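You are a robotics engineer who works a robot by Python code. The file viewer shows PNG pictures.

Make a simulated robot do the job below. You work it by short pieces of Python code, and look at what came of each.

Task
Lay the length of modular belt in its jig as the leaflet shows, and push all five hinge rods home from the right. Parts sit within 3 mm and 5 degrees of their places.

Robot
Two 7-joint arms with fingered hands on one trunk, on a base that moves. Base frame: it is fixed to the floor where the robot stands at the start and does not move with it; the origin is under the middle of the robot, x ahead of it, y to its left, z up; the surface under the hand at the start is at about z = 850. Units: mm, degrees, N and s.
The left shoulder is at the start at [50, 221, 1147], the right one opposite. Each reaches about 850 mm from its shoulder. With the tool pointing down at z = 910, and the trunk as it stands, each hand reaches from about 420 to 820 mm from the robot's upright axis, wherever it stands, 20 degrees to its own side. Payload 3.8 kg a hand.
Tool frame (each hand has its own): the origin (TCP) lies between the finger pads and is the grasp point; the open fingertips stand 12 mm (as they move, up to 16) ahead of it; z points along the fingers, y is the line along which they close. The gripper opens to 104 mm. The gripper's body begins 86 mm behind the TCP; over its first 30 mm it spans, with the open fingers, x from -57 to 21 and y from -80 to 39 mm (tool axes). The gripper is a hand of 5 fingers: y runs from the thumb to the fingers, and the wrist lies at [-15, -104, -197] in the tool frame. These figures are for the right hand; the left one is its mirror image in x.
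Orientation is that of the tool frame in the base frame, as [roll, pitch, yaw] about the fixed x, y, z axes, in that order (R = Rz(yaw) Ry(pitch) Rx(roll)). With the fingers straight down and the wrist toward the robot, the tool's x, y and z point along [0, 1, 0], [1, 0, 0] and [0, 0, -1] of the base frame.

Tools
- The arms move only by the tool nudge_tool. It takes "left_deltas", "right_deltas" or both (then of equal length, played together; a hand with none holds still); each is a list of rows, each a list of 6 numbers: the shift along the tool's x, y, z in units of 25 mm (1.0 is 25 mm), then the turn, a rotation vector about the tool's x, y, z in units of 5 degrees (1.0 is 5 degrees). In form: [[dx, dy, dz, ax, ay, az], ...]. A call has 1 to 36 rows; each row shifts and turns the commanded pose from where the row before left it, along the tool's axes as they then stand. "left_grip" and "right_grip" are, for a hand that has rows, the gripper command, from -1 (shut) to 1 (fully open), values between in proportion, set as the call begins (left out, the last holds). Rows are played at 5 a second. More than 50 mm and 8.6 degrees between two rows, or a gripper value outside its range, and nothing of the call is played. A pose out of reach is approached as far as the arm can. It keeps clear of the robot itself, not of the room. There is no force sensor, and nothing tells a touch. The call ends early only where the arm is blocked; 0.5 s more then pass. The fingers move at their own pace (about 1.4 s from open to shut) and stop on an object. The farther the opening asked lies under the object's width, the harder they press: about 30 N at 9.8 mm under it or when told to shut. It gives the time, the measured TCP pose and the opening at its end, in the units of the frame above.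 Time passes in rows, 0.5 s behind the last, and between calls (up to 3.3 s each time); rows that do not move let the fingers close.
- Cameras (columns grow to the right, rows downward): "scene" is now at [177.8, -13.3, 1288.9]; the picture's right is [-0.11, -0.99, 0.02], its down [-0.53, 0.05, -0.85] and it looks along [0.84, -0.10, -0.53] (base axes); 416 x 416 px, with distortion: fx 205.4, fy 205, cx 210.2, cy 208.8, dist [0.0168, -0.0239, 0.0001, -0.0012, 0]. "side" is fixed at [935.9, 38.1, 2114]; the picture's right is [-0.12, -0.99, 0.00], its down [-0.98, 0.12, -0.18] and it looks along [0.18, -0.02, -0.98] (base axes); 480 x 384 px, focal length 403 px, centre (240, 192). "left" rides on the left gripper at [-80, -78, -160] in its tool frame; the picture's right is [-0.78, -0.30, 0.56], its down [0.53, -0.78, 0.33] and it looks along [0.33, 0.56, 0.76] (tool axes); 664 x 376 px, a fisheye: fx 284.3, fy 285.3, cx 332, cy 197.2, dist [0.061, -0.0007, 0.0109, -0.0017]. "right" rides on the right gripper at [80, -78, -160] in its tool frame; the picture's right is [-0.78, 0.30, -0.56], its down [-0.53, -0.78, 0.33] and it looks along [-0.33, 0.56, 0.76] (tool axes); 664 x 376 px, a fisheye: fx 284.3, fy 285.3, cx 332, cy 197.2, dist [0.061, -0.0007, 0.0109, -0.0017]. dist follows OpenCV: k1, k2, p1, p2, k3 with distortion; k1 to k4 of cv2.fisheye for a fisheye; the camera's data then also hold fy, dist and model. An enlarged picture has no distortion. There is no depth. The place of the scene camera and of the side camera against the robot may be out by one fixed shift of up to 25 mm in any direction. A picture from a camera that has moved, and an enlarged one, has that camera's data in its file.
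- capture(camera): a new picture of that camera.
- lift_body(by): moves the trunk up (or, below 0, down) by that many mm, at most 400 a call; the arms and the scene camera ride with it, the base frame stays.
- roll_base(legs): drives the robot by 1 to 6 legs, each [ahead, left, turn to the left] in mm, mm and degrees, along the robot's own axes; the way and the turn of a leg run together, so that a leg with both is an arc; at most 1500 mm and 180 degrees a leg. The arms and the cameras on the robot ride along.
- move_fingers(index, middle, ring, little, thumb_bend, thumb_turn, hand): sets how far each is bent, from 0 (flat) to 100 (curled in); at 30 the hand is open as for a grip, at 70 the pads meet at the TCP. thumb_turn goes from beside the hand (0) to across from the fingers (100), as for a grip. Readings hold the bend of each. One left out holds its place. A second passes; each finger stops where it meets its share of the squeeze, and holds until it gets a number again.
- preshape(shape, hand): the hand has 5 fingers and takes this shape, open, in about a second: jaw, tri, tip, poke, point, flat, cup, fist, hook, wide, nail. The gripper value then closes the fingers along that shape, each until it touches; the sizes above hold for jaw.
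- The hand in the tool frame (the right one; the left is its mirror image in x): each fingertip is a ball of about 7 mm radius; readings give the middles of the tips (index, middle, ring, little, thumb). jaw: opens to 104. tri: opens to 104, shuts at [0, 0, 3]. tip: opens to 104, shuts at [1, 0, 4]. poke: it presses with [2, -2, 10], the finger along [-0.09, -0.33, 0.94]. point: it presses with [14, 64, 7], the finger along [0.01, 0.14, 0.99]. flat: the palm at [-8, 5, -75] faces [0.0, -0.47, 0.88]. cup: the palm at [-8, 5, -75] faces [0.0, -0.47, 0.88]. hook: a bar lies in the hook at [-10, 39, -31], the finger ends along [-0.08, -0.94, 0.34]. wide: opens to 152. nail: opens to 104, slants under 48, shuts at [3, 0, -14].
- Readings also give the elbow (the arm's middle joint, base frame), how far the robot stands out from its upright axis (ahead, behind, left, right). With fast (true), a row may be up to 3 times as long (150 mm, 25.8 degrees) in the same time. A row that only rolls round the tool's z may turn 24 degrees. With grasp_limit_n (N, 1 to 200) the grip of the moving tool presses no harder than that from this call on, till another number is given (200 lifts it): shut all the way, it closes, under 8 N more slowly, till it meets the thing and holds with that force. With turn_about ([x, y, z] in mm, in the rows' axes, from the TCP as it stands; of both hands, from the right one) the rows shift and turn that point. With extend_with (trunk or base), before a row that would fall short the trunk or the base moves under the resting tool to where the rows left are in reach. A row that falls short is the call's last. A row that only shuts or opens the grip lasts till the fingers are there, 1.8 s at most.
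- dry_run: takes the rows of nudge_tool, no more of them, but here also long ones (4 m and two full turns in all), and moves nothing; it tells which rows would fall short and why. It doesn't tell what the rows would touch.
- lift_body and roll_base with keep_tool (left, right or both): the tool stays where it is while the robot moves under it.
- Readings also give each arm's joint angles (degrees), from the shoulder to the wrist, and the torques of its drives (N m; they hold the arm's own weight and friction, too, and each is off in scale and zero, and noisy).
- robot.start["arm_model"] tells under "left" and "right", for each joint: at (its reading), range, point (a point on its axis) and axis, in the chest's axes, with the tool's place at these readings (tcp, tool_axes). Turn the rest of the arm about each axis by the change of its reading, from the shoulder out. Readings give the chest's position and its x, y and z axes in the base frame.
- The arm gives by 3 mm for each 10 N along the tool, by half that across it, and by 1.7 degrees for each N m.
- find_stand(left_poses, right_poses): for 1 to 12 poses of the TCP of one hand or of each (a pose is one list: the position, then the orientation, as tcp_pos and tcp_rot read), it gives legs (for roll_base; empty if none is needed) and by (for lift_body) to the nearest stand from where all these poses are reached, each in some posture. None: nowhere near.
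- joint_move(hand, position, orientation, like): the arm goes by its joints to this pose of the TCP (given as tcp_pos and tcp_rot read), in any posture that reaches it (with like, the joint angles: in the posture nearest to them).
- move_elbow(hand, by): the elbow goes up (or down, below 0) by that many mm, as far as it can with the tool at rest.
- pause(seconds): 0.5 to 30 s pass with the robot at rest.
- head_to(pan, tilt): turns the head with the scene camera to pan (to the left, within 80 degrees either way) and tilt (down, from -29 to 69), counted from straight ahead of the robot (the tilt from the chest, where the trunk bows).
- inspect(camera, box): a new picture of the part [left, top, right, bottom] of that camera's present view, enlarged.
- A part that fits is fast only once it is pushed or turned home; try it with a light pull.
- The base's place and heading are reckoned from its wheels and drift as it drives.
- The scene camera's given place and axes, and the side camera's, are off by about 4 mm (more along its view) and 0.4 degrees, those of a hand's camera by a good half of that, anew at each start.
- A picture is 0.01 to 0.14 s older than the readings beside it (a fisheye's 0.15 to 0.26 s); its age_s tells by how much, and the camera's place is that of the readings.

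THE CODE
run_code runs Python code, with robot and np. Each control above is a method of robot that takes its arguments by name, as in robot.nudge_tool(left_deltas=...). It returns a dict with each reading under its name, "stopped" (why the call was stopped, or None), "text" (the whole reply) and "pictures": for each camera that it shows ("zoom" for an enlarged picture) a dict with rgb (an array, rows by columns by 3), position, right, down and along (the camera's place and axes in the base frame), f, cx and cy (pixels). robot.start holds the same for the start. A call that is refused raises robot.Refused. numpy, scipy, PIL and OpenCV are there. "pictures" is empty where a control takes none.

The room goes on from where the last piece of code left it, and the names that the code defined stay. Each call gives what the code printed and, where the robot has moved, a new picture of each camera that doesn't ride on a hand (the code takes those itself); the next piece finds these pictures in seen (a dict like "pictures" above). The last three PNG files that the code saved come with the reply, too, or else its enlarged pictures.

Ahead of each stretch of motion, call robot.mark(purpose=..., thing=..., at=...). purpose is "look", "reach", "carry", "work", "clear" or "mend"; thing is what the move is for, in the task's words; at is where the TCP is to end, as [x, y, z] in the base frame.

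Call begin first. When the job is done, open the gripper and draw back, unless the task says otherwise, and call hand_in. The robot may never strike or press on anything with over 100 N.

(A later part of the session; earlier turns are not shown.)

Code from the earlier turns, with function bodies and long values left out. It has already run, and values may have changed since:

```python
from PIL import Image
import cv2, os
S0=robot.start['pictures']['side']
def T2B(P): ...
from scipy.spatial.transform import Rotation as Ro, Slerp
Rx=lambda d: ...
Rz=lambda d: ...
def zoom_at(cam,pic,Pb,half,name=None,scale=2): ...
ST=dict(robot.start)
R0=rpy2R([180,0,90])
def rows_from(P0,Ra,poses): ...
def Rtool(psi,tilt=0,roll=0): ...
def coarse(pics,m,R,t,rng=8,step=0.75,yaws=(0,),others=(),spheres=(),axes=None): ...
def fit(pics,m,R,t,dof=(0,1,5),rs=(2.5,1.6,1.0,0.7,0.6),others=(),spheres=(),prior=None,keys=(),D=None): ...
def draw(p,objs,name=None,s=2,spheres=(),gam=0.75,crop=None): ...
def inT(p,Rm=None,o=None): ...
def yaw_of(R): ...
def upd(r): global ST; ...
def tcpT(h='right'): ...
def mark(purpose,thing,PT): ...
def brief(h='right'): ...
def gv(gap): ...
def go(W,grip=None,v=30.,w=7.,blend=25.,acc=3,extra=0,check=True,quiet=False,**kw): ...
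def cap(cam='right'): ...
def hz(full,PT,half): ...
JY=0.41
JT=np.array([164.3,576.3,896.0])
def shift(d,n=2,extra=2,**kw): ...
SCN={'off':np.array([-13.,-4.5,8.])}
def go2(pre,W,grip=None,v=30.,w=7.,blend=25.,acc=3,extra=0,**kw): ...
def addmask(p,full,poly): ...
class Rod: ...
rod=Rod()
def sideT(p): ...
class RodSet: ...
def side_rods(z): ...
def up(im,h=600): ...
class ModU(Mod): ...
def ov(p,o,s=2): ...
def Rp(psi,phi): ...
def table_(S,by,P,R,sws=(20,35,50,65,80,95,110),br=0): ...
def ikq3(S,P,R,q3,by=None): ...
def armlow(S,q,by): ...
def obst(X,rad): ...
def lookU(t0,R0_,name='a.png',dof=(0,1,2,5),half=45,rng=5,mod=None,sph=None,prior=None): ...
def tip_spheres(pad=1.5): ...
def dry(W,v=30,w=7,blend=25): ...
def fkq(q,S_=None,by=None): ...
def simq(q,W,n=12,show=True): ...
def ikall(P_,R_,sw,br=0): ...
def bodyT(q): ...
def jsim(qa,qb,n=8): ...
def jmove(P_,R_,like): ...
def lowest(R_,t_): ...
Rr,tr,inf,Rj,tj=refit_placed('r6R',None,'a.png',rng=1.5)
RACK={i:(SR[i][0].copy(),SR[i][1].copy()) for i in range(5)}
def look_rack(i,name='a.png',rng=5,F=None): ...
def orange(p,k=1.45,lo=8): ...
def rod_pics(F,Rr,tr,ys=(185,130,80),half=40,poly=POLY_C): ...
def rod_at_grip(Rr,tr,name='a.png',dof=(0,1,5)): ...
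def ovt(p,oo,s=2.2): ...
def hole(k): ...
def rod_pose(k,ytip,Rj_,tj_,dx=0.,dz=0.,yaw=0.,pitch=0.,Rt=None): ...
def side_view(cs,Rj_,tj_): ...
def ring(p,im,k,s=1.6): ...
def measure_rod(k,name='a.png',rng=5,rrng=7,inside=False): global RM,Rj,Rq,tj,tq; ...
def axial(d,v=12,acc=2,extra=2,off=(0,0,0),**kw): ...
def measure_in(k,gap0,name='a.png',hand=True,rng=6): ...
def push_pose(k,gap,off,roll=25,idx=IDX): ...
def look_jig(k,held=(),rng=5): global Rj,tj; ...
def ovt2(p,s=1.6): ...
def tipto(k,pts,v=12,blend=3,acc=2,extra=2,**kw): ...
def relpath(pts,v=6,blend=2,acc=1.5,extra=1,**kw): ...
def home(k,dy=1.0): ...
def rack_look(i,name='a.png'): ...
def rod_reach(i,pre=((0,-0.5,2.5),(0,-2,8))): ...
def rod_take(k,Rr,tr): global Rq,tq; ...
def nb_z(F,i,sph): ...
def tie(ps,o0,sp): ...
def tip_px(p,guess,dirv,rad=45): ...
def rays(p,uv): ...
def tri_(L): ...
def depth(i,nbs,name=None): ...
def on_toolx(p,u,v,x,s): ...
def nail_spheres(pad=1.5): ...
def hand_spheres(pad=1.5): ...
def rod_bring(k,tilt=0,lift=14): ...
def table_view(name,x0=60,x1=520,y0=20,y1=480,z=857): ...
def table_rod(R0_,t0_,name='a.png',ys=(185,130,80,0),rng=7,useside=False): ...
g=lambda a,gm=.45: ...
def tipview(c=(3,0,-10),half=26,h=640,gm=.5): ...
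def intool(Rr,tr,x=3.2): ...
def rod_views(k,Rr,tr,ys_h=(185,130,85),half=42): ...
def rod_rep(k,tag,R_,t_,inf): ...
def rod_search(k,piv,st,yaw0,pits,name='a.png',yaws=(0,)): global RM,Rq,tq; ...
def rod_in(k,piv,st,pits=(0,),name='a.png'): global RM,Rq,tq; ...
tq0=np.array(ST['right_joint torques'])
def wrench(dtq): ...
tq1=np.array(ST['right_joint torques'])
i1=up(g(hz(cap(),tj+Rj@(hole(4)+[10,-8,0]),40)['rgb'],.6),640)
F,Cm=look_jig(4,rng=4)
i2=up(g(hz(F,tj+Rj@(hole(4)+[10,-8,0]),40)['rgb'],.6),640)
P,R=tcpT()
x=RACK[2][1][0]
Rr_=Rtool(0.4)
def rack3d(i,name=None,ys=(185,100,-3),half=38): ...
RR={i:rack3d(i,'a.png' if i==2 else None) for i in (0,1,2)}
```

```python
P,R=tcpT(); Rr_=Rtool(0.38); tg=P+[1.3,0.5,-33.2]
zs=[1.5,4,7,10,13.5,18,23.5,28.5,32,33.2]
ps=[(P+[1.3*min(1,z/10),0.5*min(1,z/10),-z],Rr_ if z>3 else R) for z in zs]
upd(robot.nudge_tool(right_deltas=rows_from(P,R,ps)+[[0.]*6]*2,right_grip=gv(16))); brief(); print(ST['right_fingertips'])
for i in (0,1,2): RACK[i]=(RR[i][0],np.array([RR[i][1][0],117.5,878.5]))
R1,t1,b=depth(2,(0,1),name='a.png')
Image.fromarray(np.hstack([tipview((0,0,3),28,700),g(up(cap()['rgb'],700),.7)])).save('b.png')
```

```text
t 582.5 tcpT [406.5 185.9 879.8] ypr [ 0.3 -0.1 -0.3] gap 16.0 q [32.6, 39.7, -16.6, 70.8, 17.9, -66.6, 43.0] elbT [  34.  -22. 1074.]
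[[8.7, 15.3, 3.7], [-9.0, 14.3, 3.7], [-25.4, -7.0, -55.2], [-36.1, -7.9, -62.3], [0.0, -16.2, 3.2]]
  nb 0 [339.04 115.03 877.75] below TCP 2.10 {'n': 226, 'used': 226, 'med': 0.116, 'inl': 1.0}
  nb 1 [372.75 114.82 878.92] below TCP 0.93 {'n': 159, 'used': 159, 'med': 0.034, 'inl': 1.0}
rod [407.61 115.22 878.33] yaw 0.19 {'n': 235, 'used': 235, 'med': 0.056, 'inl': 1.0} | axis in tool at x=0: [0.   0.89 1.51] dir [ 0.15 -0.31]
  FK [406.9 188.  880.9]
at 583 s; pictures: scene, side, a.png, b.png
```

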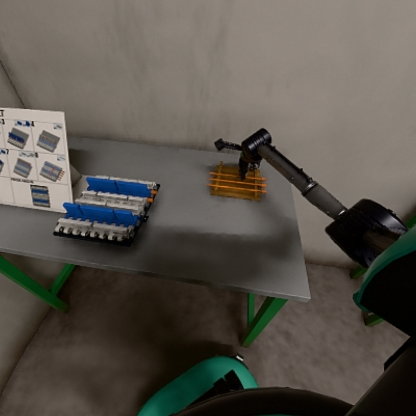

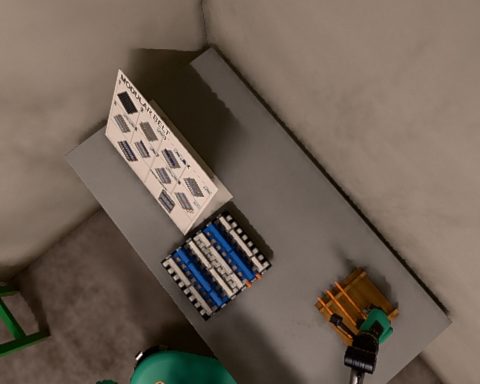

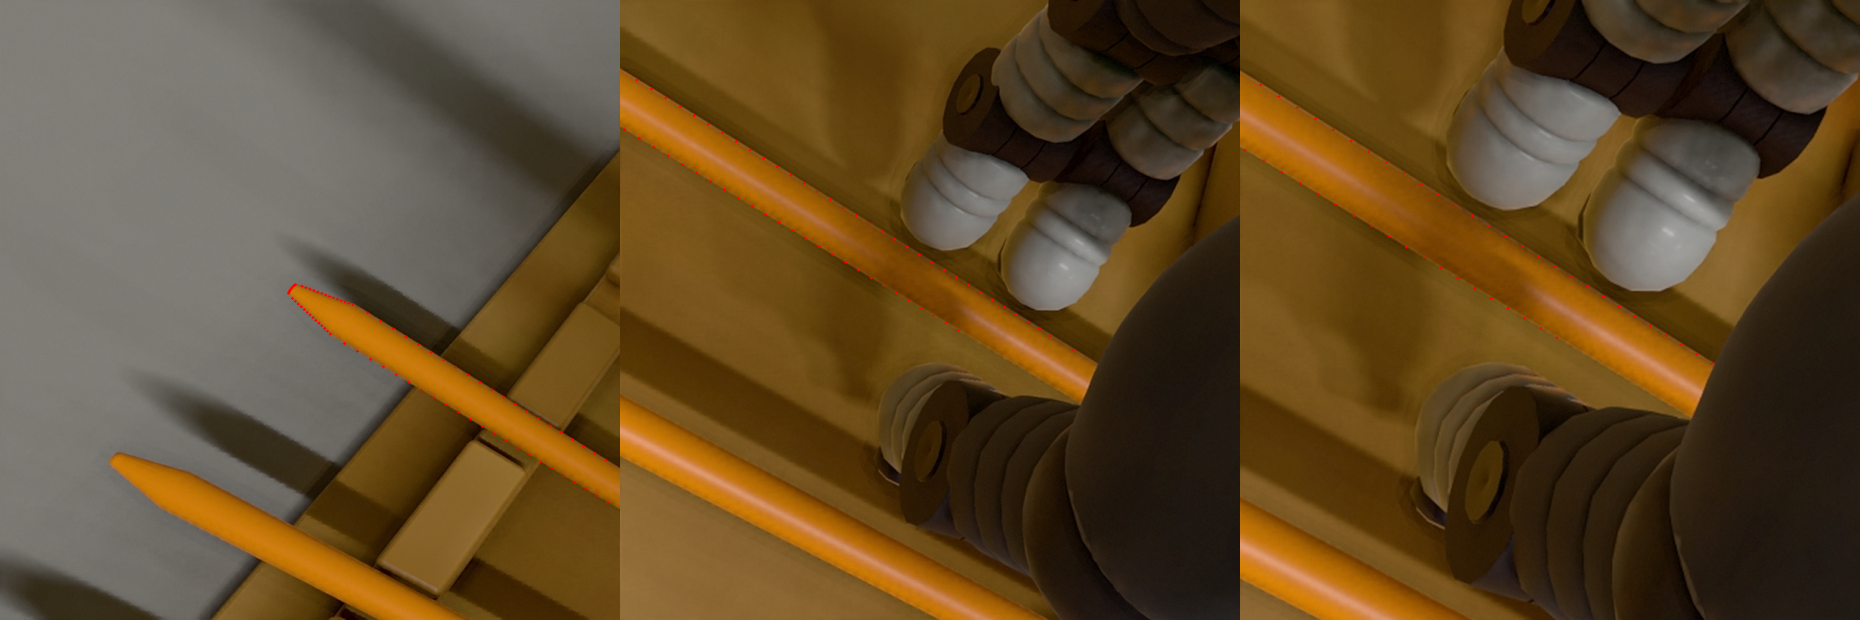

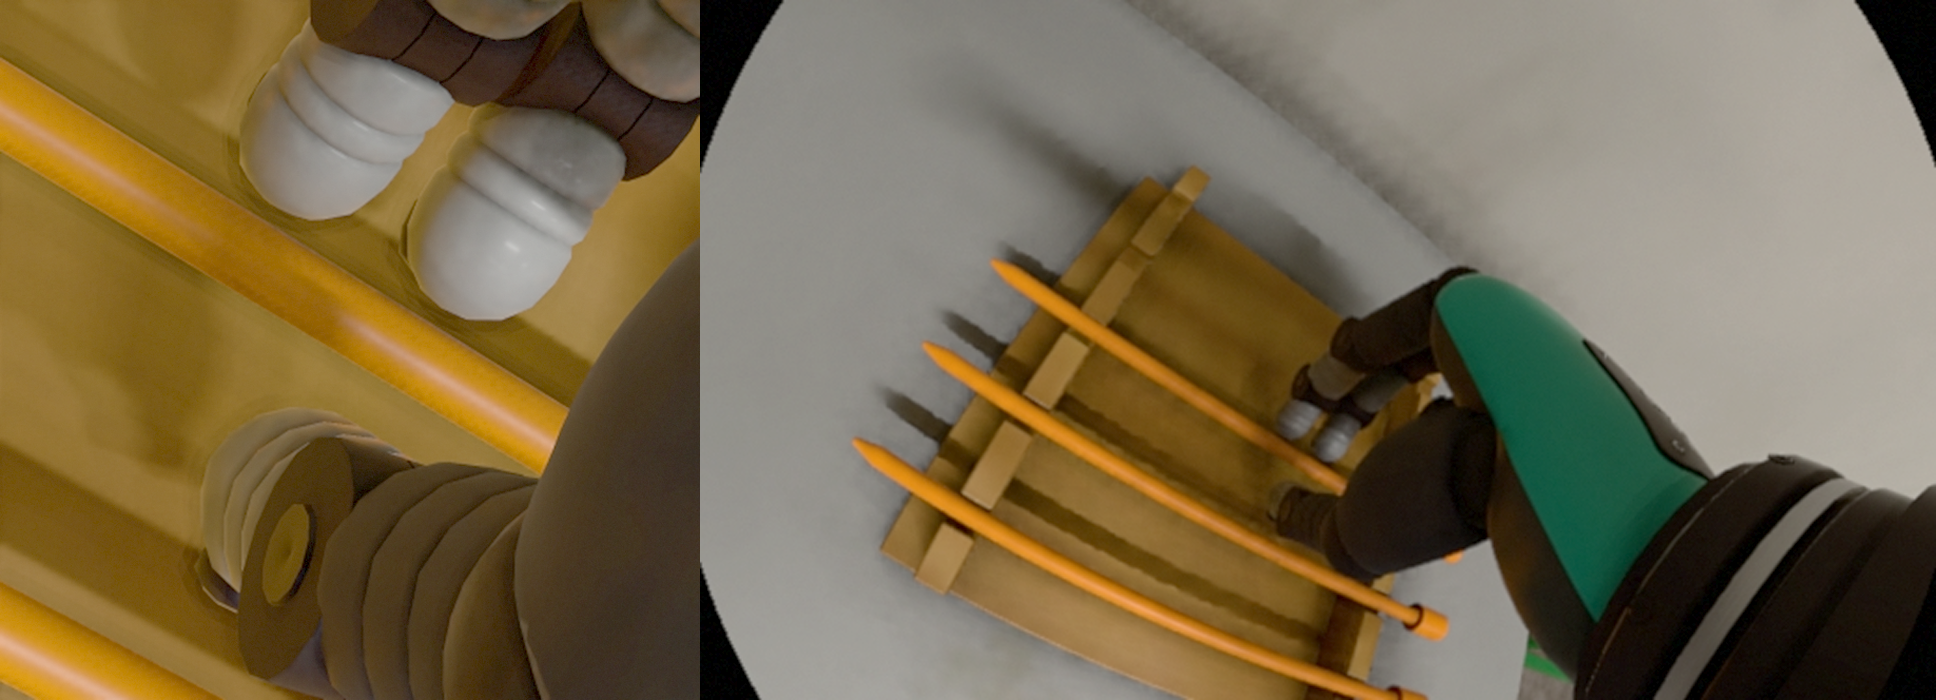

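```python
def nbdepth(js,name=None,ys=(185,100,-5)):
    F=cap(); P,R=tcpT(); zs=[]; ims=[]
    for j in js:
        Ri,ti=RACK[j]; ti=np.array([ti[0],ti[1],P[2]-2.5]); po=[orange(hz(F,ti+Ri@[0,y,0],30)) for y in ys]
        R1,t1=coarse(po,rod,Ri,ti,rng=4,step=.6,axes=np.array([[1.,0,0],[0,.6,0]])); R1,t1,info=fit(po,rod,R1,t1,dof=(0,1,2,5),rs=(3,2,1.4,1,.7,.5))
        R2,t2,inf2=fit(po,rod,R1,t1,dof=(0,1,2,3,5),rs=(1,.7,.5))
        zz=lambda R_,t_:(t_+R_[:,1]*72)[2]
        print('  nb',j,t1.round(2),'below TCP %.2f'%(P[2]-zz(R1,t1)),info,'| free pitch %.2f -> %.2f'%(np.degrees(R2[2,1]),P[2]-zz(R2,t2))); zs.append(zz(R1,t1))
        ims+=[up(draw(p,[(rod,R1,t1)],None,1.3),480) for p in (po[0],po[2])]
    if name: Image.fromarray(np.hstack(ims)).save(name)
    return zs
zs=nbdepth((0,1),'a.png')
```

```text
nb 0 [339.03 115.03 877.86] below TCP 1.98 {'n': 199, 'used': 199, 'med': 0.086, 'inl': 0.99} | free pitch 0.87 -> 1.35
  nb 1 [373.01 115.21 877.91] below TCP 1.93 {'n': 226, 'used': 226, 'med': 0.045, 'inl': 1.0} | free pitch -0.75 -> 2.40
at 583 s; pictures: a.png
```

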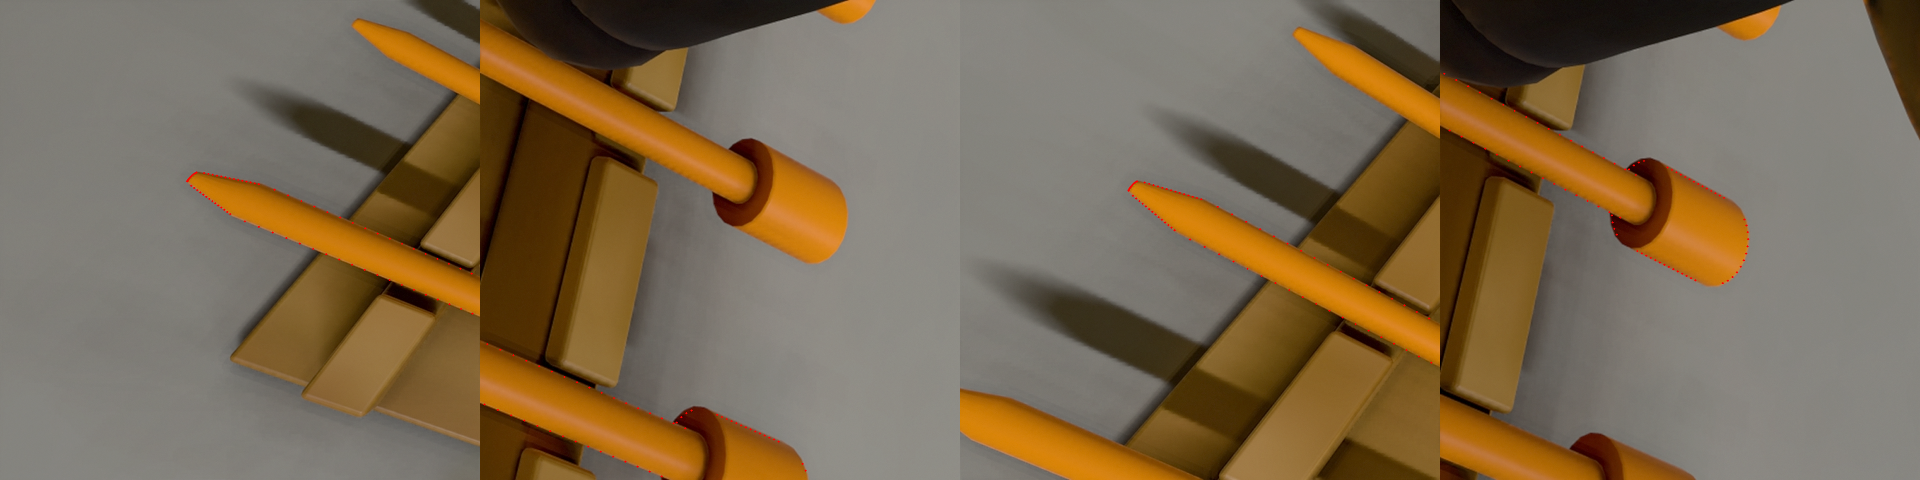

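```python
shift([1.4,0.3,1.3],n=1,extra=2)
def grip_check(i,nbs,name='a.png'):
    zs=nbdepth(nbs); Ri,ti=RACK[i]; R1,t1,b=rod_at_grip(Ri,np.array([ti[0],ti[1],np.mean(zs)]),name=None); RACK[i]=(R1,t1)
    print('  FK',fkq(np.array(ST['right_joint angles']))[0].round(1),ST['right_fingertips']); intool(R1,t1,0); return R1,t1,b
R1,t1,b=grip_check(2,(0,1))
j0=tipview((0,0,3),24,640); Image.fromarray(j0).save('b.png')
```

```text
t 583.2 tcpT [408.2 186.9 880.7] ypr [ 0.5 -0.1 -0.2] gap 16.2 q [32.9, 39.6, -16.6, 70.5, 17.9, -66.6, 42.8] elbT [  39.  -21. 1070.]
  nb 0 [339.8  116.1  878.12] below TCP 2.56 {'n': 194, 'used': 194, 'med': 0.099, 'inl': 0.99} | free pitch 1.27 -> 1.96
  nb 1 [373.77 116.24 878.4 ] below TCP 2.28 {'n': 226, 'used': 226, 'med': 0.054, 'inl': 1.0} | free pitch -0.60 -> 2.66
rod [408.64 116.47 878.26] yaw 0.28 {'n': 232, 'used': 232, 'med': 0.045, 'inl': 1.0} | axis in tool at x=0: [0.   0.12 2.42] dir [ 0.19 -0.24]
  FK [408.  188.4 881.8] [[8.7, 15.3, 3.7], [-9.0, 14.3, 3.7], [-25.4, -7.0, -55.2], [-36.1, -7.9, -62.3], [0.0, -16.2, 3.2]]
rod in tool [0.   0.12 2.42] [ 0.19 -0.24] station 70.4
at 583 s; pictures: scene, side, b.png
```

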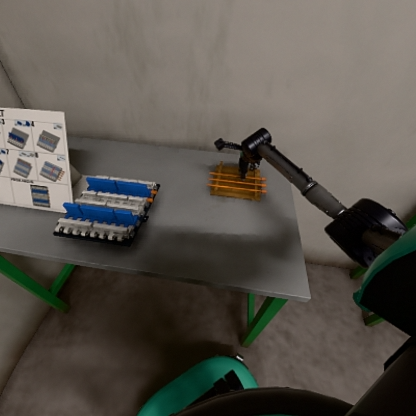

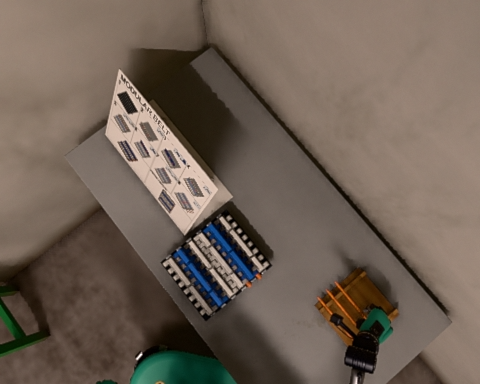

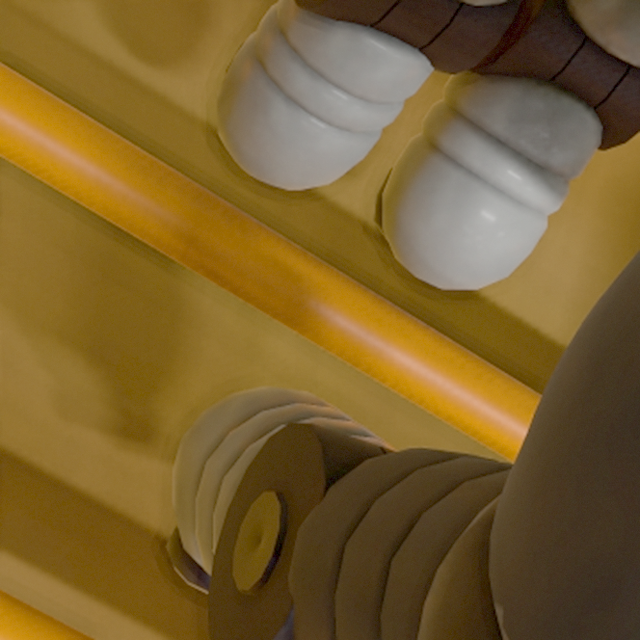

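```python
P,R=tcpT()
upd(robot.nudge_tool(right_deltas=rows_from(P,R,[(P+[0,0,0.6],R)])+[[0.]*6]*6,right_grip=-1,grasp_limit_n=3)); brief(); print(ST['right_bend'],ST['right_joint torques'])
j1=tipview((0,0,3),24,640)
R1,t1,b=grip_check(2,(0,1))
Image.fromarray(np.hstack([j0,j1,tipview((0,0,3),24,640)])).save('b.png'); print(robot.capture(camera='scene')['text'][:200])
```

```text
t 585.7 tcpT [408.  189.1 880.8] ypr [ 0.5 -0.1 -0.3] gap 0.0 q [32.9, 39.7, -16.6, 70.5, 17.9, -66.7, 42.8] elbT [  39.  -21. 1070.]
[70.0, 71.0, 98.0, 98.0, 70.0, 100.0] [10.73, 6.31, 4.3, 4.35, -0.6, 0.33, 0.03]
  nb 0 [339.7  118.08 877.65] below TCP 3.19 {'n': 195, 'used': 195, 'med': 0.088, 'inl': 1.0} | free pitch 0.79 -> 2.29
  nb 1 [373.63 118.26 877.96] below TCP 2.88 {'n': 228, 'used': 228, 'med': 0.046, 'inl': 1.0} | free pitch -0.73 -> 3.33
rod [ 409.72 -398.82  877.81] yaw 0.09 {'n': 0} | axis in tool at x=0: [0.   0.81 3.03] dir [ 0.46 -0.29]
  FK [408.2 187.1 882. ] [[8.7, 3.3, 3.6], [-7.4, 3.0, 3.9], [-23.6, -6.6, -57.9], [-36.1, -8.6, -64.7], [-0.9, -6.4, 3.3]]
rod in tool [0.   0.81 3.03] [ 0.46 -0.29] station 588.0
taken
at 586 s; pictures: scene, side, b.png
```

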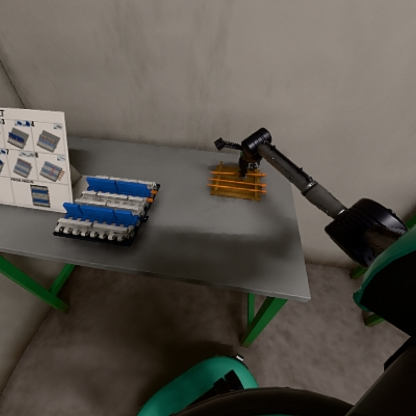

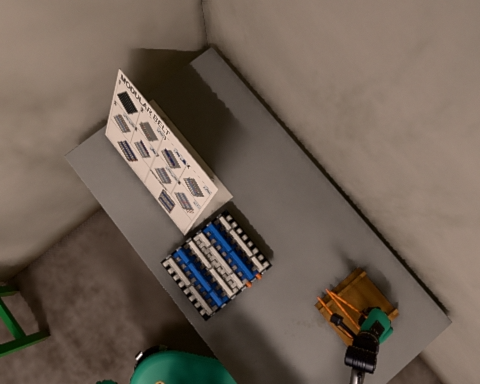

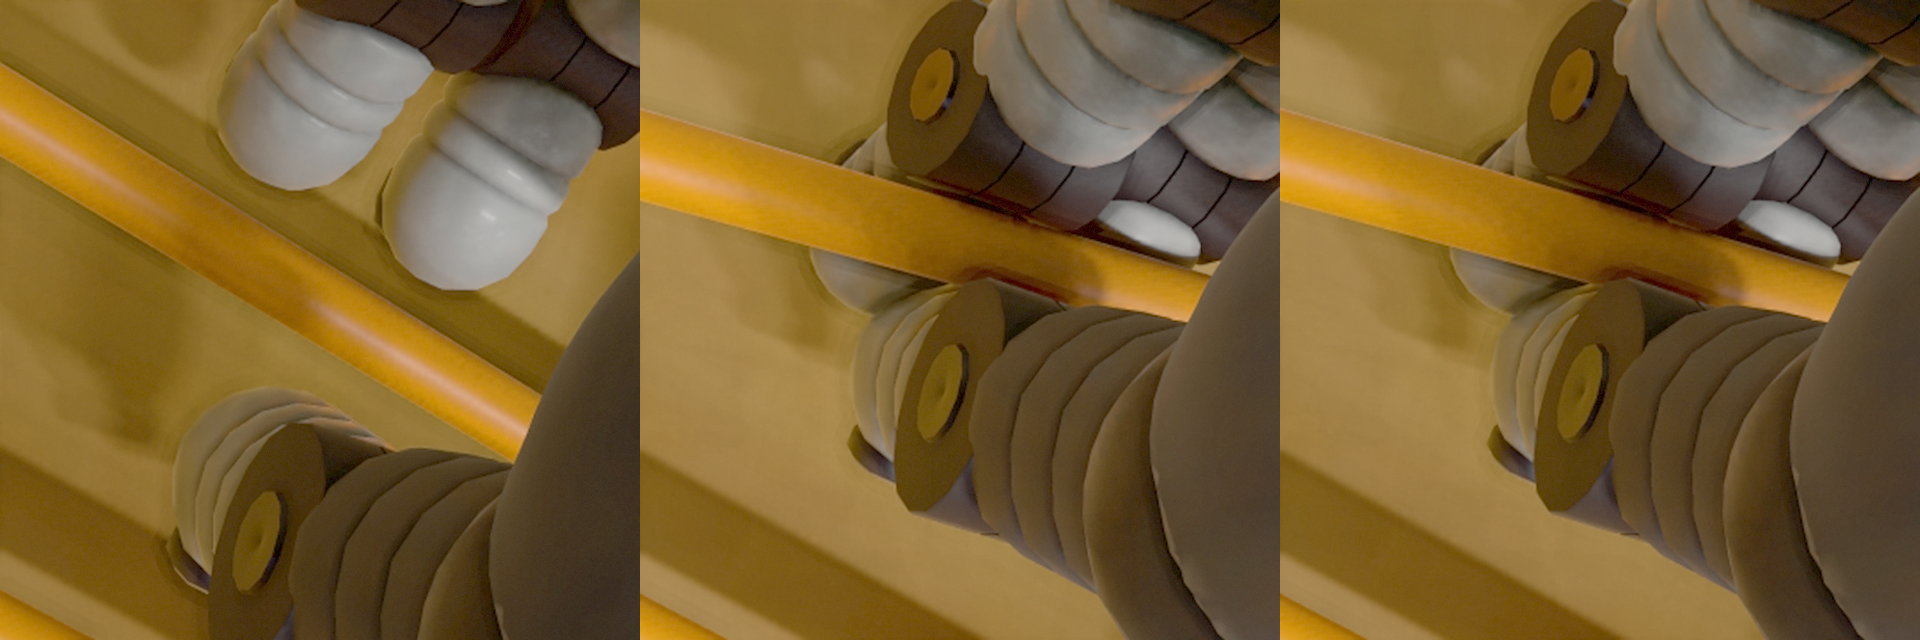

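```python
F=cap(); Fs=cap('scene'); P,R=tcpT(); o=SCN['off']
sv=sideT(inT(zoom_at('side',S0,T2B([400,215,885]),48)))
Image.fromarray(np.hstack([g(up(F['rgb'],700),.7)])).save('a.png')
Image.fromarray(np.hstack([g(up(sv['rgb'],750),.7),g(up(hz(Fs,np.array([400,215,885])+o,130)['rgb'],750),.7)])).save('b.png')
```

```text
at 586 s; pictures: a.png, b.png
```

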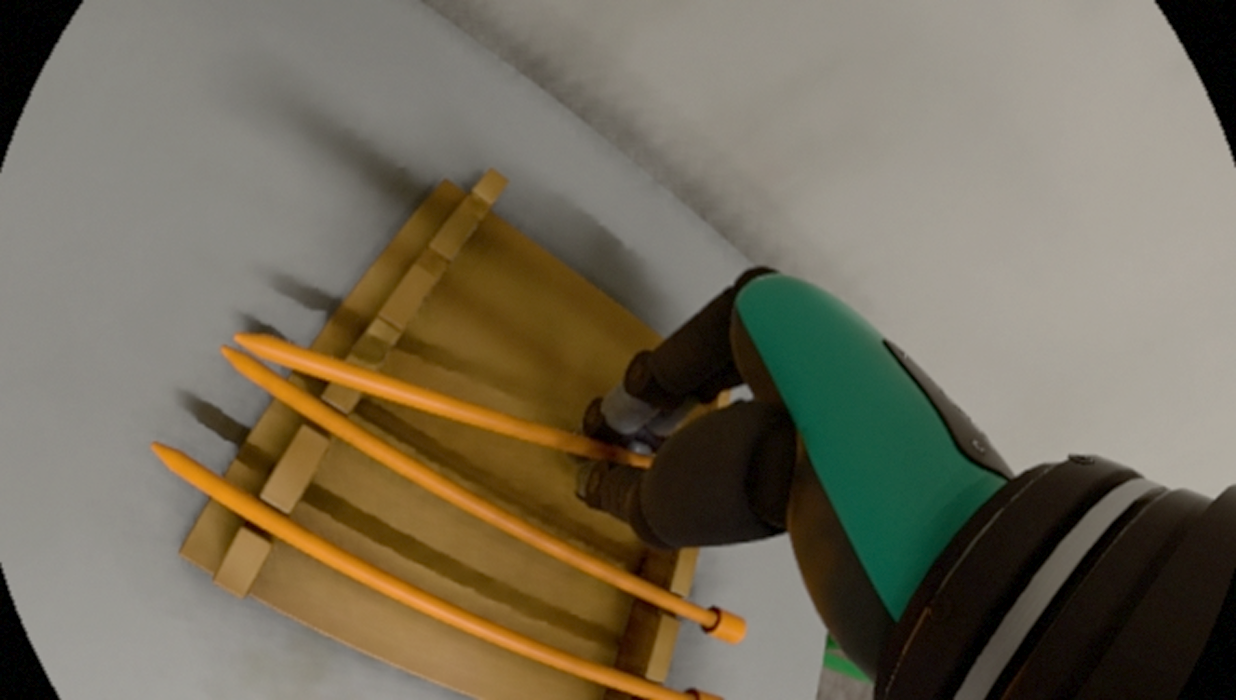

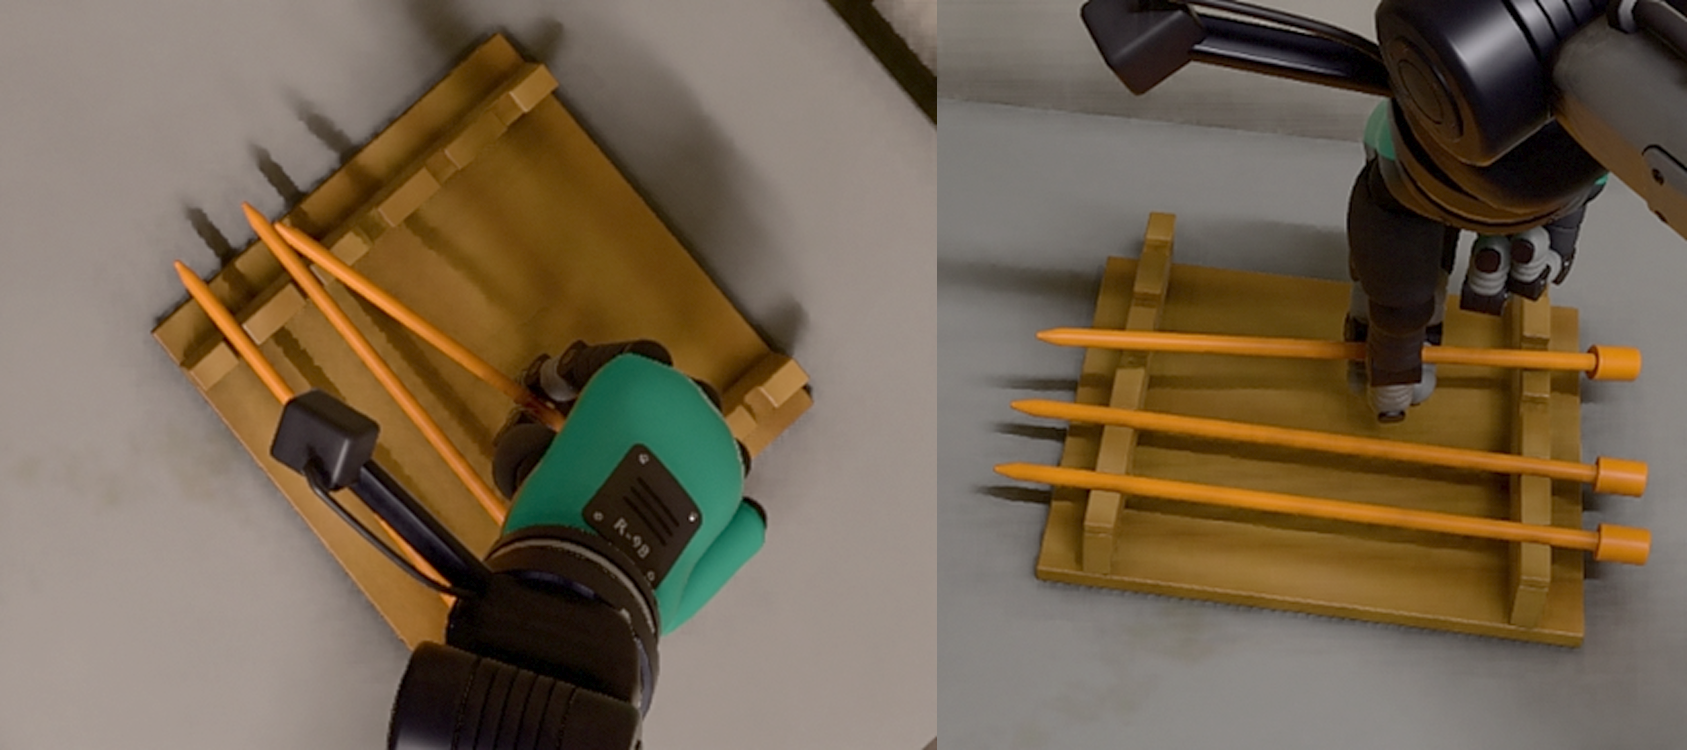

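```python
def free_views(Rr,tr,ys_h=(185,130,85),off=None):
    F=cap(); Fs=cap('scene'); o=SCN['off'] if off is None else off
    ph=[orange(hz(F,tr+Rr@[0,y,0],42)) for y in ys_h]
    qs=[orange(hz(Fs,tr+Rr@[0,y,0]+o,55),lo=12) for y in (175,10)]
    for q in qs: q['position']=q['position']-o
    sv=[orange(sideT(inT(zoom_at('side',S0,T2B(tr+Rr@[0,y,0]),32))),lo=15) for y in (170,)]
    return ph,qs,sv
# register the fixed cameras on rod 1, as the hand camera sees it
Ra1,ta1=RACK[1]; ta1=np.array([373.63,118.26,877.9])
ph,qs,sv=free_views(Ra1,ta1)
R_,t_=coarse(qs,rod,Ra1,ta1,rng=8,step=.8,axes=np.array([[1.,0,0],[0,1,0]])); R_,t_,inf=fit(qs,rod,R_,t_,dof=(0,1,5),rs=(3,2,1.2,.8)); dS=t_-ta1; print('scene',dS.round(2),yaw_of(R_),inf)
R_,t_=coarse(sv,rod,Ra1,ta1,rng=8,step=.8,axes=np.array([[1.,0,0],[0,1,0]])); R_,t_,inf=fit(sv,rod,R_,t_,dof=(0,1),rs=(3,2,1.2,.8)); dV=t_-ta1; print('side',dV.round(2),inf)
def cradle_fit(piv,st,yaws,pits,dS=np.zeros(3),dV=np.zeros(3),others=(),name='a.png'):
    Rm=Rz(np.mean(yaws))@Rx(np.mean(pits)); ph,qs,sv=free_views(Rm,piv-Rm@[0,st,0],off=SCN['off']+dS); best=None
    for p in sv: p['position']=p['position']-dV
    sph=hand_spheres(0.5)
    for yw in yaws:
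      for pt_ in pits:
        R1=Rz(yw)@Rx(pt_); t1=piv-R1@[0,st,0]
        R1,t1,inf=fit(ph+qs+sv,rod,R1,t1,dof=(0,1,2,3,5),rs=(5,3.5,2.5,1.6,1,.8),others=others,spheres=sph); sc=inf.get('inl',0)*inf['n']
        if best is None or sc>best[0]: best=(sc,R1,t1,inf)
    _,R3,t3,inf=best; a=R3[:,1]
    print('head',t3.round(1),'tip',(t3+a*198.3).round(1),'yaw %.2f pitch %.2f'%(np.degrees(np.arctan2(-a[0],a[1])),np.degrees(np.arcsin(a[2]))),inf); intool(R3,t3,0)
    if name: Image.fromarray(np.hstack([up(draw(p,[(rod,R3,t3)],None,1.4,spheres=sph),380) for p in (ph[0],ph[2],qs[0],qs[1],sv[0])])[:,:2000]).save(name)
    return R3,t3
P,R=tcpT()
R3,t3=cradle_fit(P+R@[0,1,-11],71,(10,13,16),(2,6,10),dS,dV)
```

```text
scene [-0.84 -1.16  0.  ] 0.23447373659212842 {'n': 314, 'used': 314, 'med': 0.218, 'inl': 0.79}
side [ 0.99 -2.    0.  ] {'n': 164, 'used': 159, 'med': 0.295, 'inl': 0.52}
head [430.2 120.3 881.2] tip [373.8 308.6 907.2] yaw 16.68 pitch 7.51 {'n': 670, 'used': 465, 'med': 0.231, 'inl': 0.43}
rod in tool [ 0.    1.63 -9.88] [-15.77  -7.8 ] station 72.6
at 586 s; pictures: a.png
```

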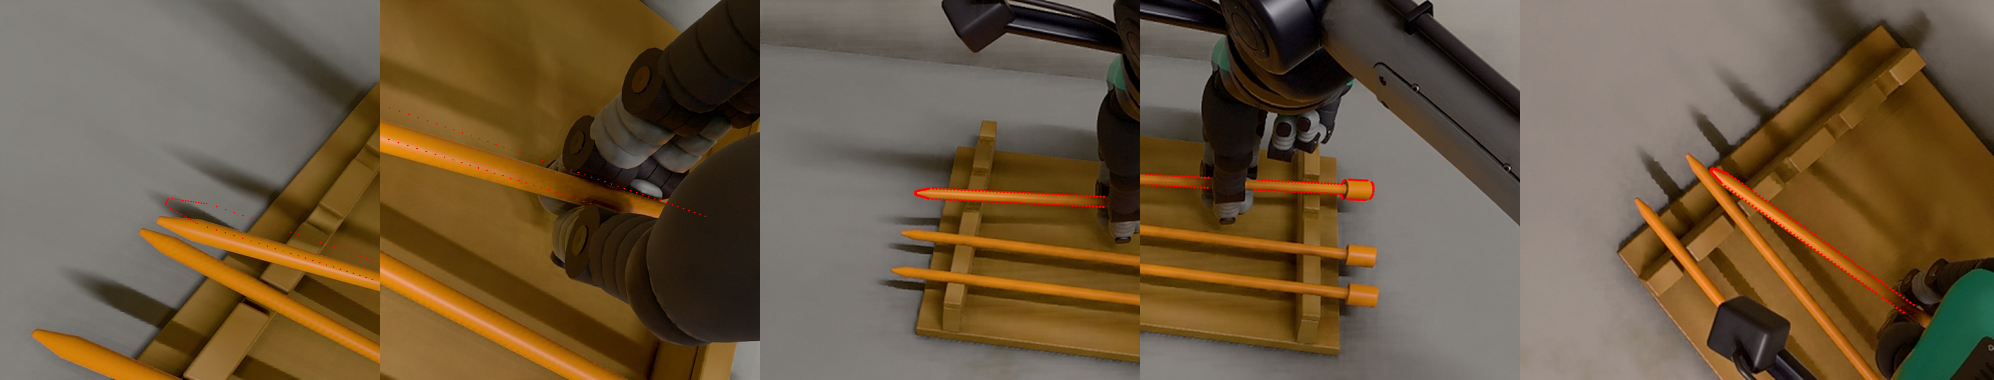

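```python
ph,qs,sv=free_views(R3,t3,off=SCN['off']+dS); sph=hand_spheres(0.5)
for p in sv: p['position']=p['position']-dV
def rp(tag,R_,t_,inf):
    a=R_[:,1]; print(tag,'head',t_.round(1),'tip',(t_+a*198.3).round(1),'yaw %.2f pitch %.2f'%(np.degrees(np.arctan2(-a[0],a[1])),np.degrees(np.arcsin(a[2]))),inf); intool(R_,t_,0)
Rh,th=coarse(ph,rod,R3,t3,rng=6,step=.7,yaws=np.arange(-2,2.1,.7),spheres=sph,axes=np.array([[1.,0,0],[0,.5,0]]))
for tag,pp in (('hand+scene',ph+qs),('hand+side',ph+sv),('all',ph+qs+sv)):
    R4,t4,inf=fit(pp,rod,Rh,th,dof=(0,1,2,3,5),rs=(5,3.5,2.5,1.6,1,.8),spheres=sph); rp(tag,R4,t4,inf)
    if tag=='hand+scene': R5,t5=R4,t4
Fs=cap('scene'); o=SCN['off']; P,R=tcpT()
Image.fromarray(np.hstack([g(up(hz(Fs,np.array([420,150,888])+o,45)['rgb'],800),.55),tipview((0,0,-8),26,800,.45)])).save('a.png')
```

```text
hand+scene head [432.2 121.  879.9] tip [367.3 305.5 912.3] yaw 19.37 pitch 9.40 {'n': 523, 'used': 509, 'med': 0.115, 'inl': 0.81}
rod in tool [  0.     0.25 -11.01] [-18.22  -9.66] station 73.3
hand+side head [430.5 121.3 884.4] tip [372.6 310.7 894.7] yaw 17.03 pitch 2.97 {'n': 390, 'used': 354, 'med': 0.186, 'inl': 0.63}
rod in tool [ 0.    1.8  -7.26] [-16.23  -3.27] station 71.1
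all head [432.2 121.  879.8] tip [367.3 305.5 912.3] yaw 19.39 pitch 9.43 {'n': 666, 'used': 548, 'med': 0.122, 'inl': 0.66}
rod in tool [  0.     0.27 -10.98] [-18.24  -9.69] station 73.3
at 586 s; pictures: a.png
```

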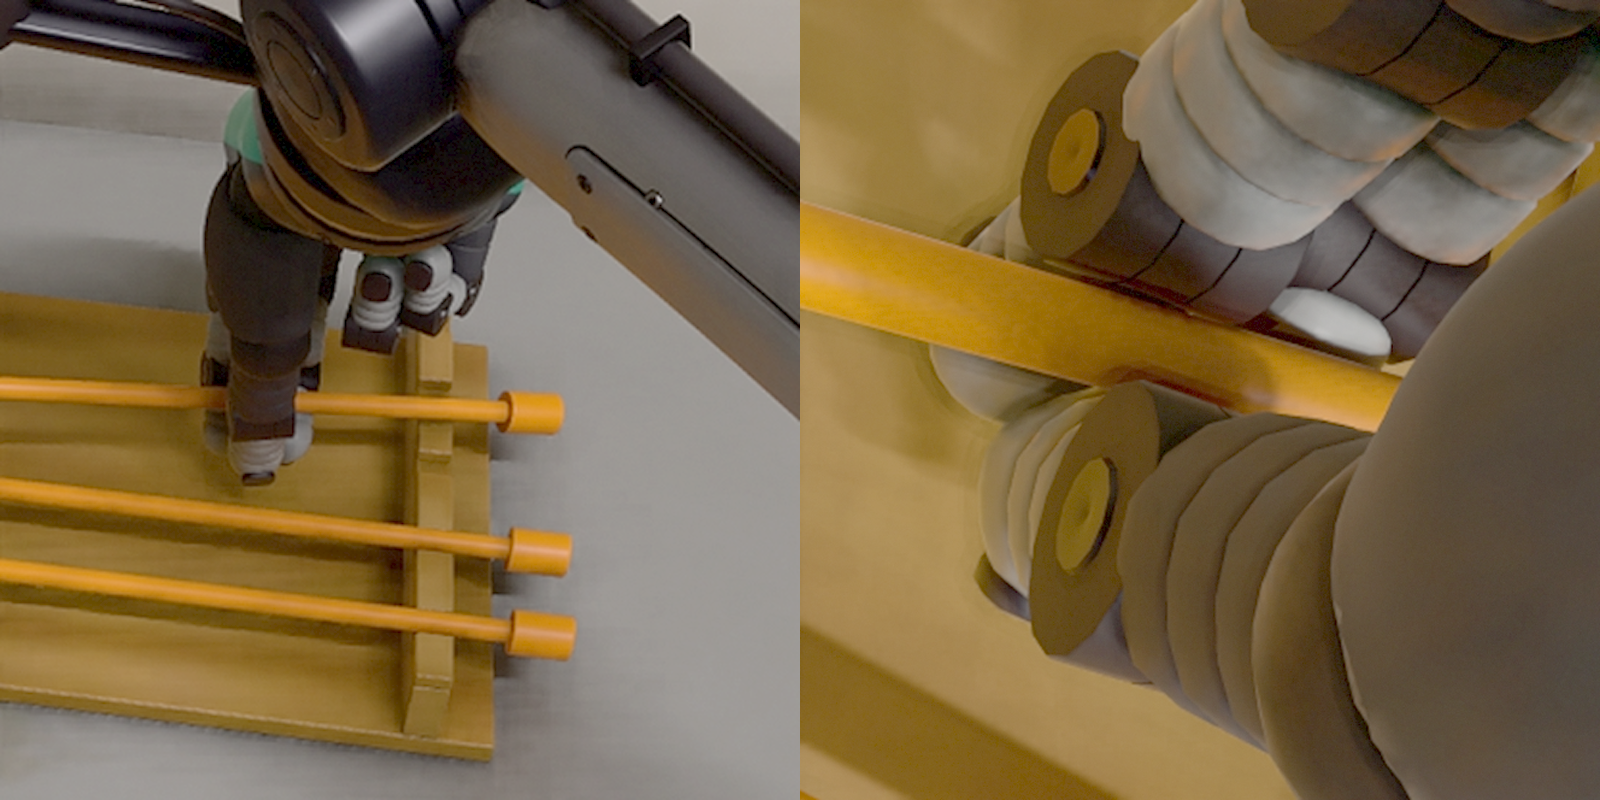

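```python
P,R=tcpT(); Rq,tq=R.T@R5,R.T@(t5-P); k0=tipview((0,0,-8),26,640,.45)
mark('carry','hinge rod',(170,330,895))
go([(P+[0,0,10],R)],v=3.5,acc=1.5,extra=2); print(ST['right_fingertips'])
P,R=tcpT()
def held_fit(tag='',dyaw=(0,),dpit=(0,),name='a.png',dS=np.zeros(3),st=72):
    global Rq,tq
    P,R=tcpT(); R3,t3=R@Rq,R@tq+P; piv=t3+R3[:,1]*st
    ph,qs,sv=free_views(R3,t3,off=SCN['off']+dS); sph=hand_spheres(0.5); best=None
    for yw in dyaw:
      for pt_ in dpit:
        R1=Rz(yw)@R3@Rx(pt_); t1=piv-R1[:,1]*st
        R1,t1,inf=fit(ph+qs,rod,R1,t1,dof=(0,1,2,3,5),rs=(5,3.5,2.5,1.6,1,.8),spheres=sph); sc=inf.get('inl',0)*inf['n']
        if best is None or sc>best[0]: best=(sc,R1,t1,inf)
    _,R3,t3,inf=best; rp(tag,R3,t3,inf); Rq,tq=R.T@R3,R.T@(t3-P)
    if name: Image.fromarray(np.hstack([up(draw(p,[(rod,R3,t3)],None,1.4,spheres=sph),480) for p in (ph[0],ph[2],qs[0],qs[1])])).save(name)
    return R3,t3
R5,t5=held_fit('lifted',(-3,0,3),(0,4,8,12),dS=dS)
Image.fromarray(np.hstack([k0,tipview((0,0,-8),26,640,.45),g(up(hz(cap('scene'),np.array([420,150,888])+SCN['off'],45)['rgb'],640),.55)])).save('b.png')
```

```text
t 587.3 tcpT [407.2 189.3 891.7] ypr [ 0.4 -0.1 -0.3] gap 0.0 q [33.5, 39.9, -16.4, 71.4, 18.2, -68.1, 42.5] elbT [  37.  -20. 1074.]
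[[8.7, 3.3, 3.6], [-7.4, 3.0, 3.9], [-23.6, -6.6, -57.9], [-36.1, -8.6, -64.7], [-0.9, -6.4, 3.3]]
lifted head [423.2 118.7 891.2] tip [381.3 310.1 922.2] yaw 12.35 pitch 9.00 {'n': 527, 'used': 503, 'med': 0.111, 'inl': 0.83}
rod in tool [  0.     0.57 -10.87] [-11.67  -9.26] station 73.2
at 587 s; pictures: scene, side, a.png, b.png
```

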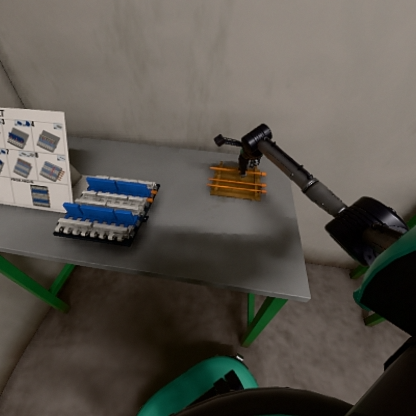

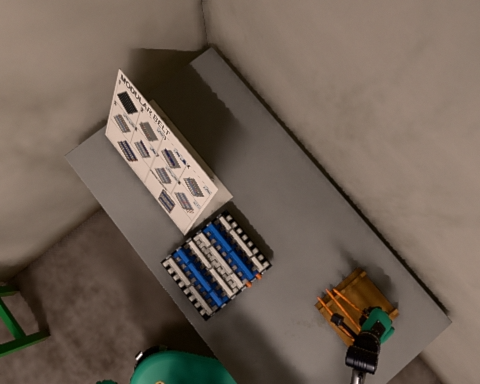

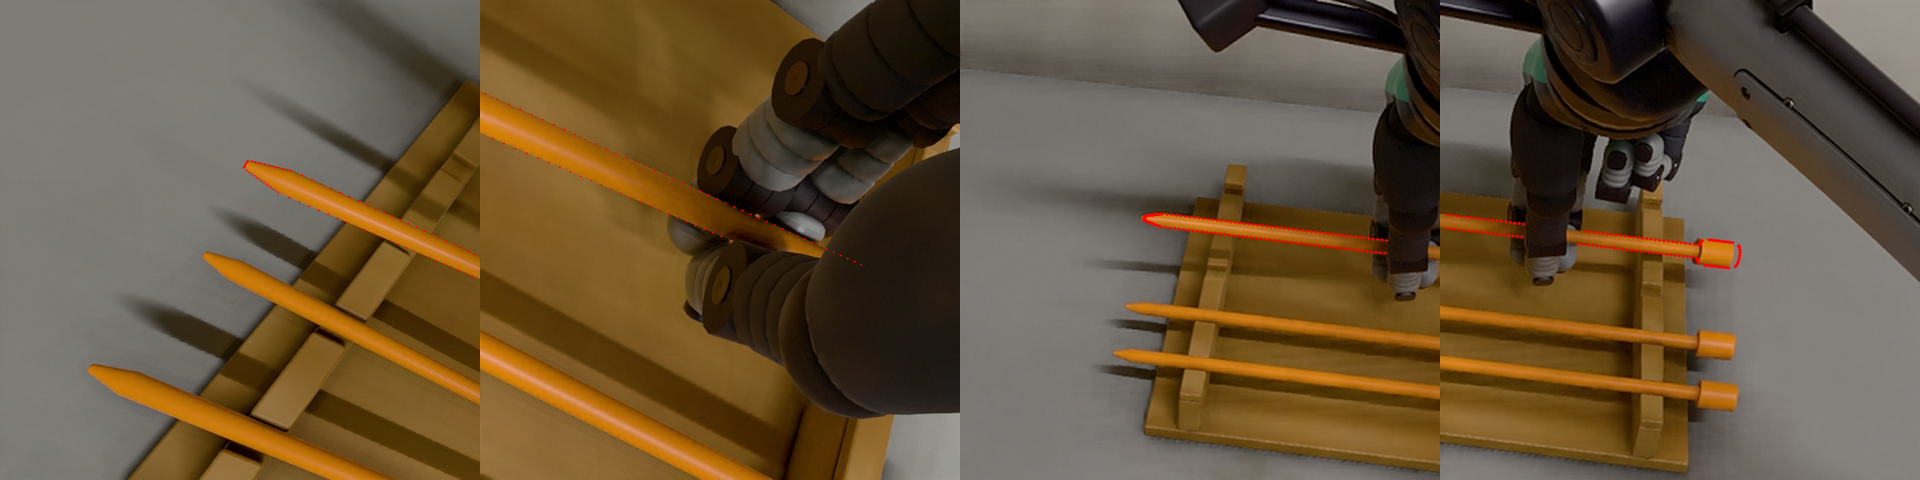

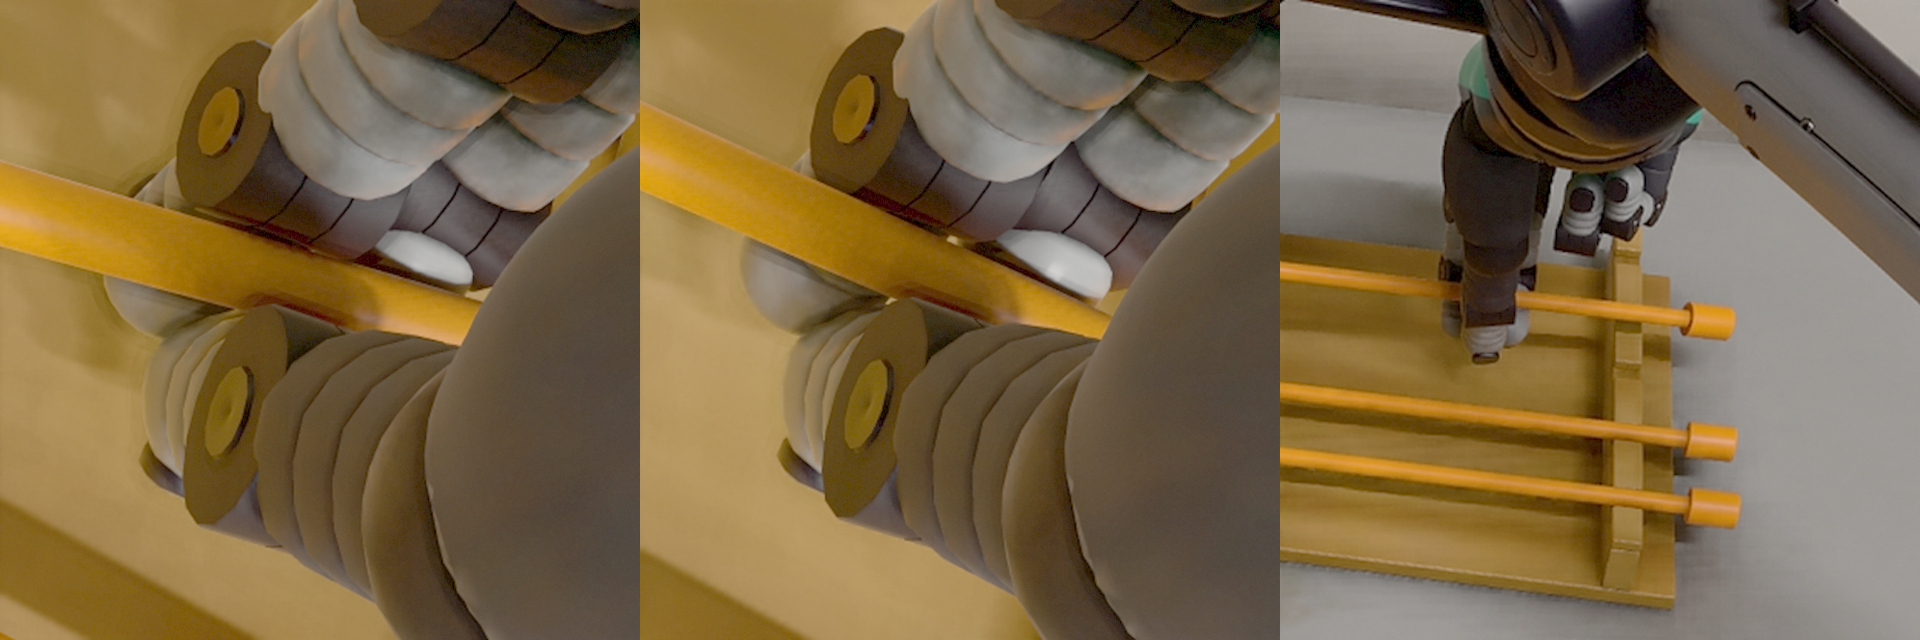

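```python
P,R=tcpT(); Pp,Rp_=rod_pose(3,-120,Rz(JY),JT,dz=3,Rt=Rtool(0.4,0))
print(Pp.round(1),Ro.from_matrix(Rp_@R0.T).as_euler('ZYX',degrees=True).round(1))
Rm=Slerp([0,1],Ro.from_matrix([R,Rp_]))(0.25).as_matrix()
W=[(P+[-4,2,16],R),(P+[-60,25,20],Rm),(Pp+[22,-20,8],Rp_),(Pp,Rp_)]
simq(np.array(ST['right_joint angles']),W+[(Pp+[0,115,-3],Rp_)])
```

```text
[165.2 329.5 895.4] [-11.3  -1.   -9.3]
   [403. 191. 908.] [ 33.  41. -16.  75.  19. -71.  43.] E [  38.  -23. 1076.] max step 0 min|q6| 68 max q2 41
   [347. 214. 912.] [ 28.  40. -18.  88.  13. -81.  52.] E [  24.  -29. 1062.] max step 1 min|q6| 72 max q2 41
   [187. 310. 903.] [  29.   24.  -34.   99.   -6. -109.   71.] E [  -9.   41. 1023.] max step 2 min|q6| 84 max q2 39
   [165. 330. 895.] [  29.   21.  -36.   98.   -8. -110.   73.] E [ -17.   56. 1019.] max step 0 min|q6| 109 max q2 24
   [165. 445. 892.] [  44.    3.  -41.   69.  -11. -104.   76.] E [ -25.  167. 1054.] max step 3 min|q6| 104 max q2 20
at 587 s; pictures: none, as the robot has not moved
```

```python
P,R=tcpT(); Pp,Rp_=rod_pose(3,-121,Rz(JY),JT,dz=3,Rt=Rtool(0.4,-6))
print(Pp.round(1),Ro.from_matrix(Rp_@R0.T).as_euler('ZYX',degrees=True).round(1))
sl=Slerp([0,1],Ro.from_matrix([R,Rp_]))
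W=[(P+[-6,3,15],R),(P+[-60,28,19],sl(0.25).as_matrix()),(Pp+[24,-22,8],Rp_),(Pp,Rp_)]
q=simq(np.array(ST['right_joint angles']),W)
assert abs(q[5])<107
mark('carry','hinge rod',Pp)
go(W,v=21,w=4,blend=16,acc=3.5,extra=3); print(ST['right_fingertips'])
k1=tipview((0,0,-8),26,640,.45)
F,Cm=look_jig(3,held=[(rod,tcpT()[1]@Rq,tcpT()[1]@tq+tcpT()[0])],rng=4)
P,R=tcpT(); piv=P+R@(tq+Rq[:,1]*73)
R3,t3=rod_search(3,piv,73,0.4,(-4,0,4),yaws=(-4,0,4))
Image.fromarray(np.hstack([k0,k1])).save('b.png')
```

```text
[166.3 328.5 895.3] [-11.4  -6.8  -8.1]
   [401. 192. 907.] [ 33.  41. -16.  75.  19. -71.  43.] E [  37.  -24. 1076.] max step 0 min|q6| 68 max q2 41
   [347. 217. 911.] [ 28.  40. -18.  88.  11. -80.  54.] E [  22.  -30. 1060.] max step 1 min|q6| 72 max q2 41
   [190. 307. 903.] [  27.   25.  -35.  102.  -12. -107.   73.] E [ -16.   33. 1019.] max step 2 min|q6| 83 max q2 39
   [166. 329. 895.] [  27.   21.  -38.  100.  -14. -109.   75.] E [ -24.   51. 1014.] max step 0 min|q6| 108 max q2 24
Traceback (most recent call last):
  File "code307", line 6, in <module>
    assert abs(q[5])<107
           ^^^^^^^^^^^^^
AssertionError
at 587 s; pictures: none, as the robot has not moved
```

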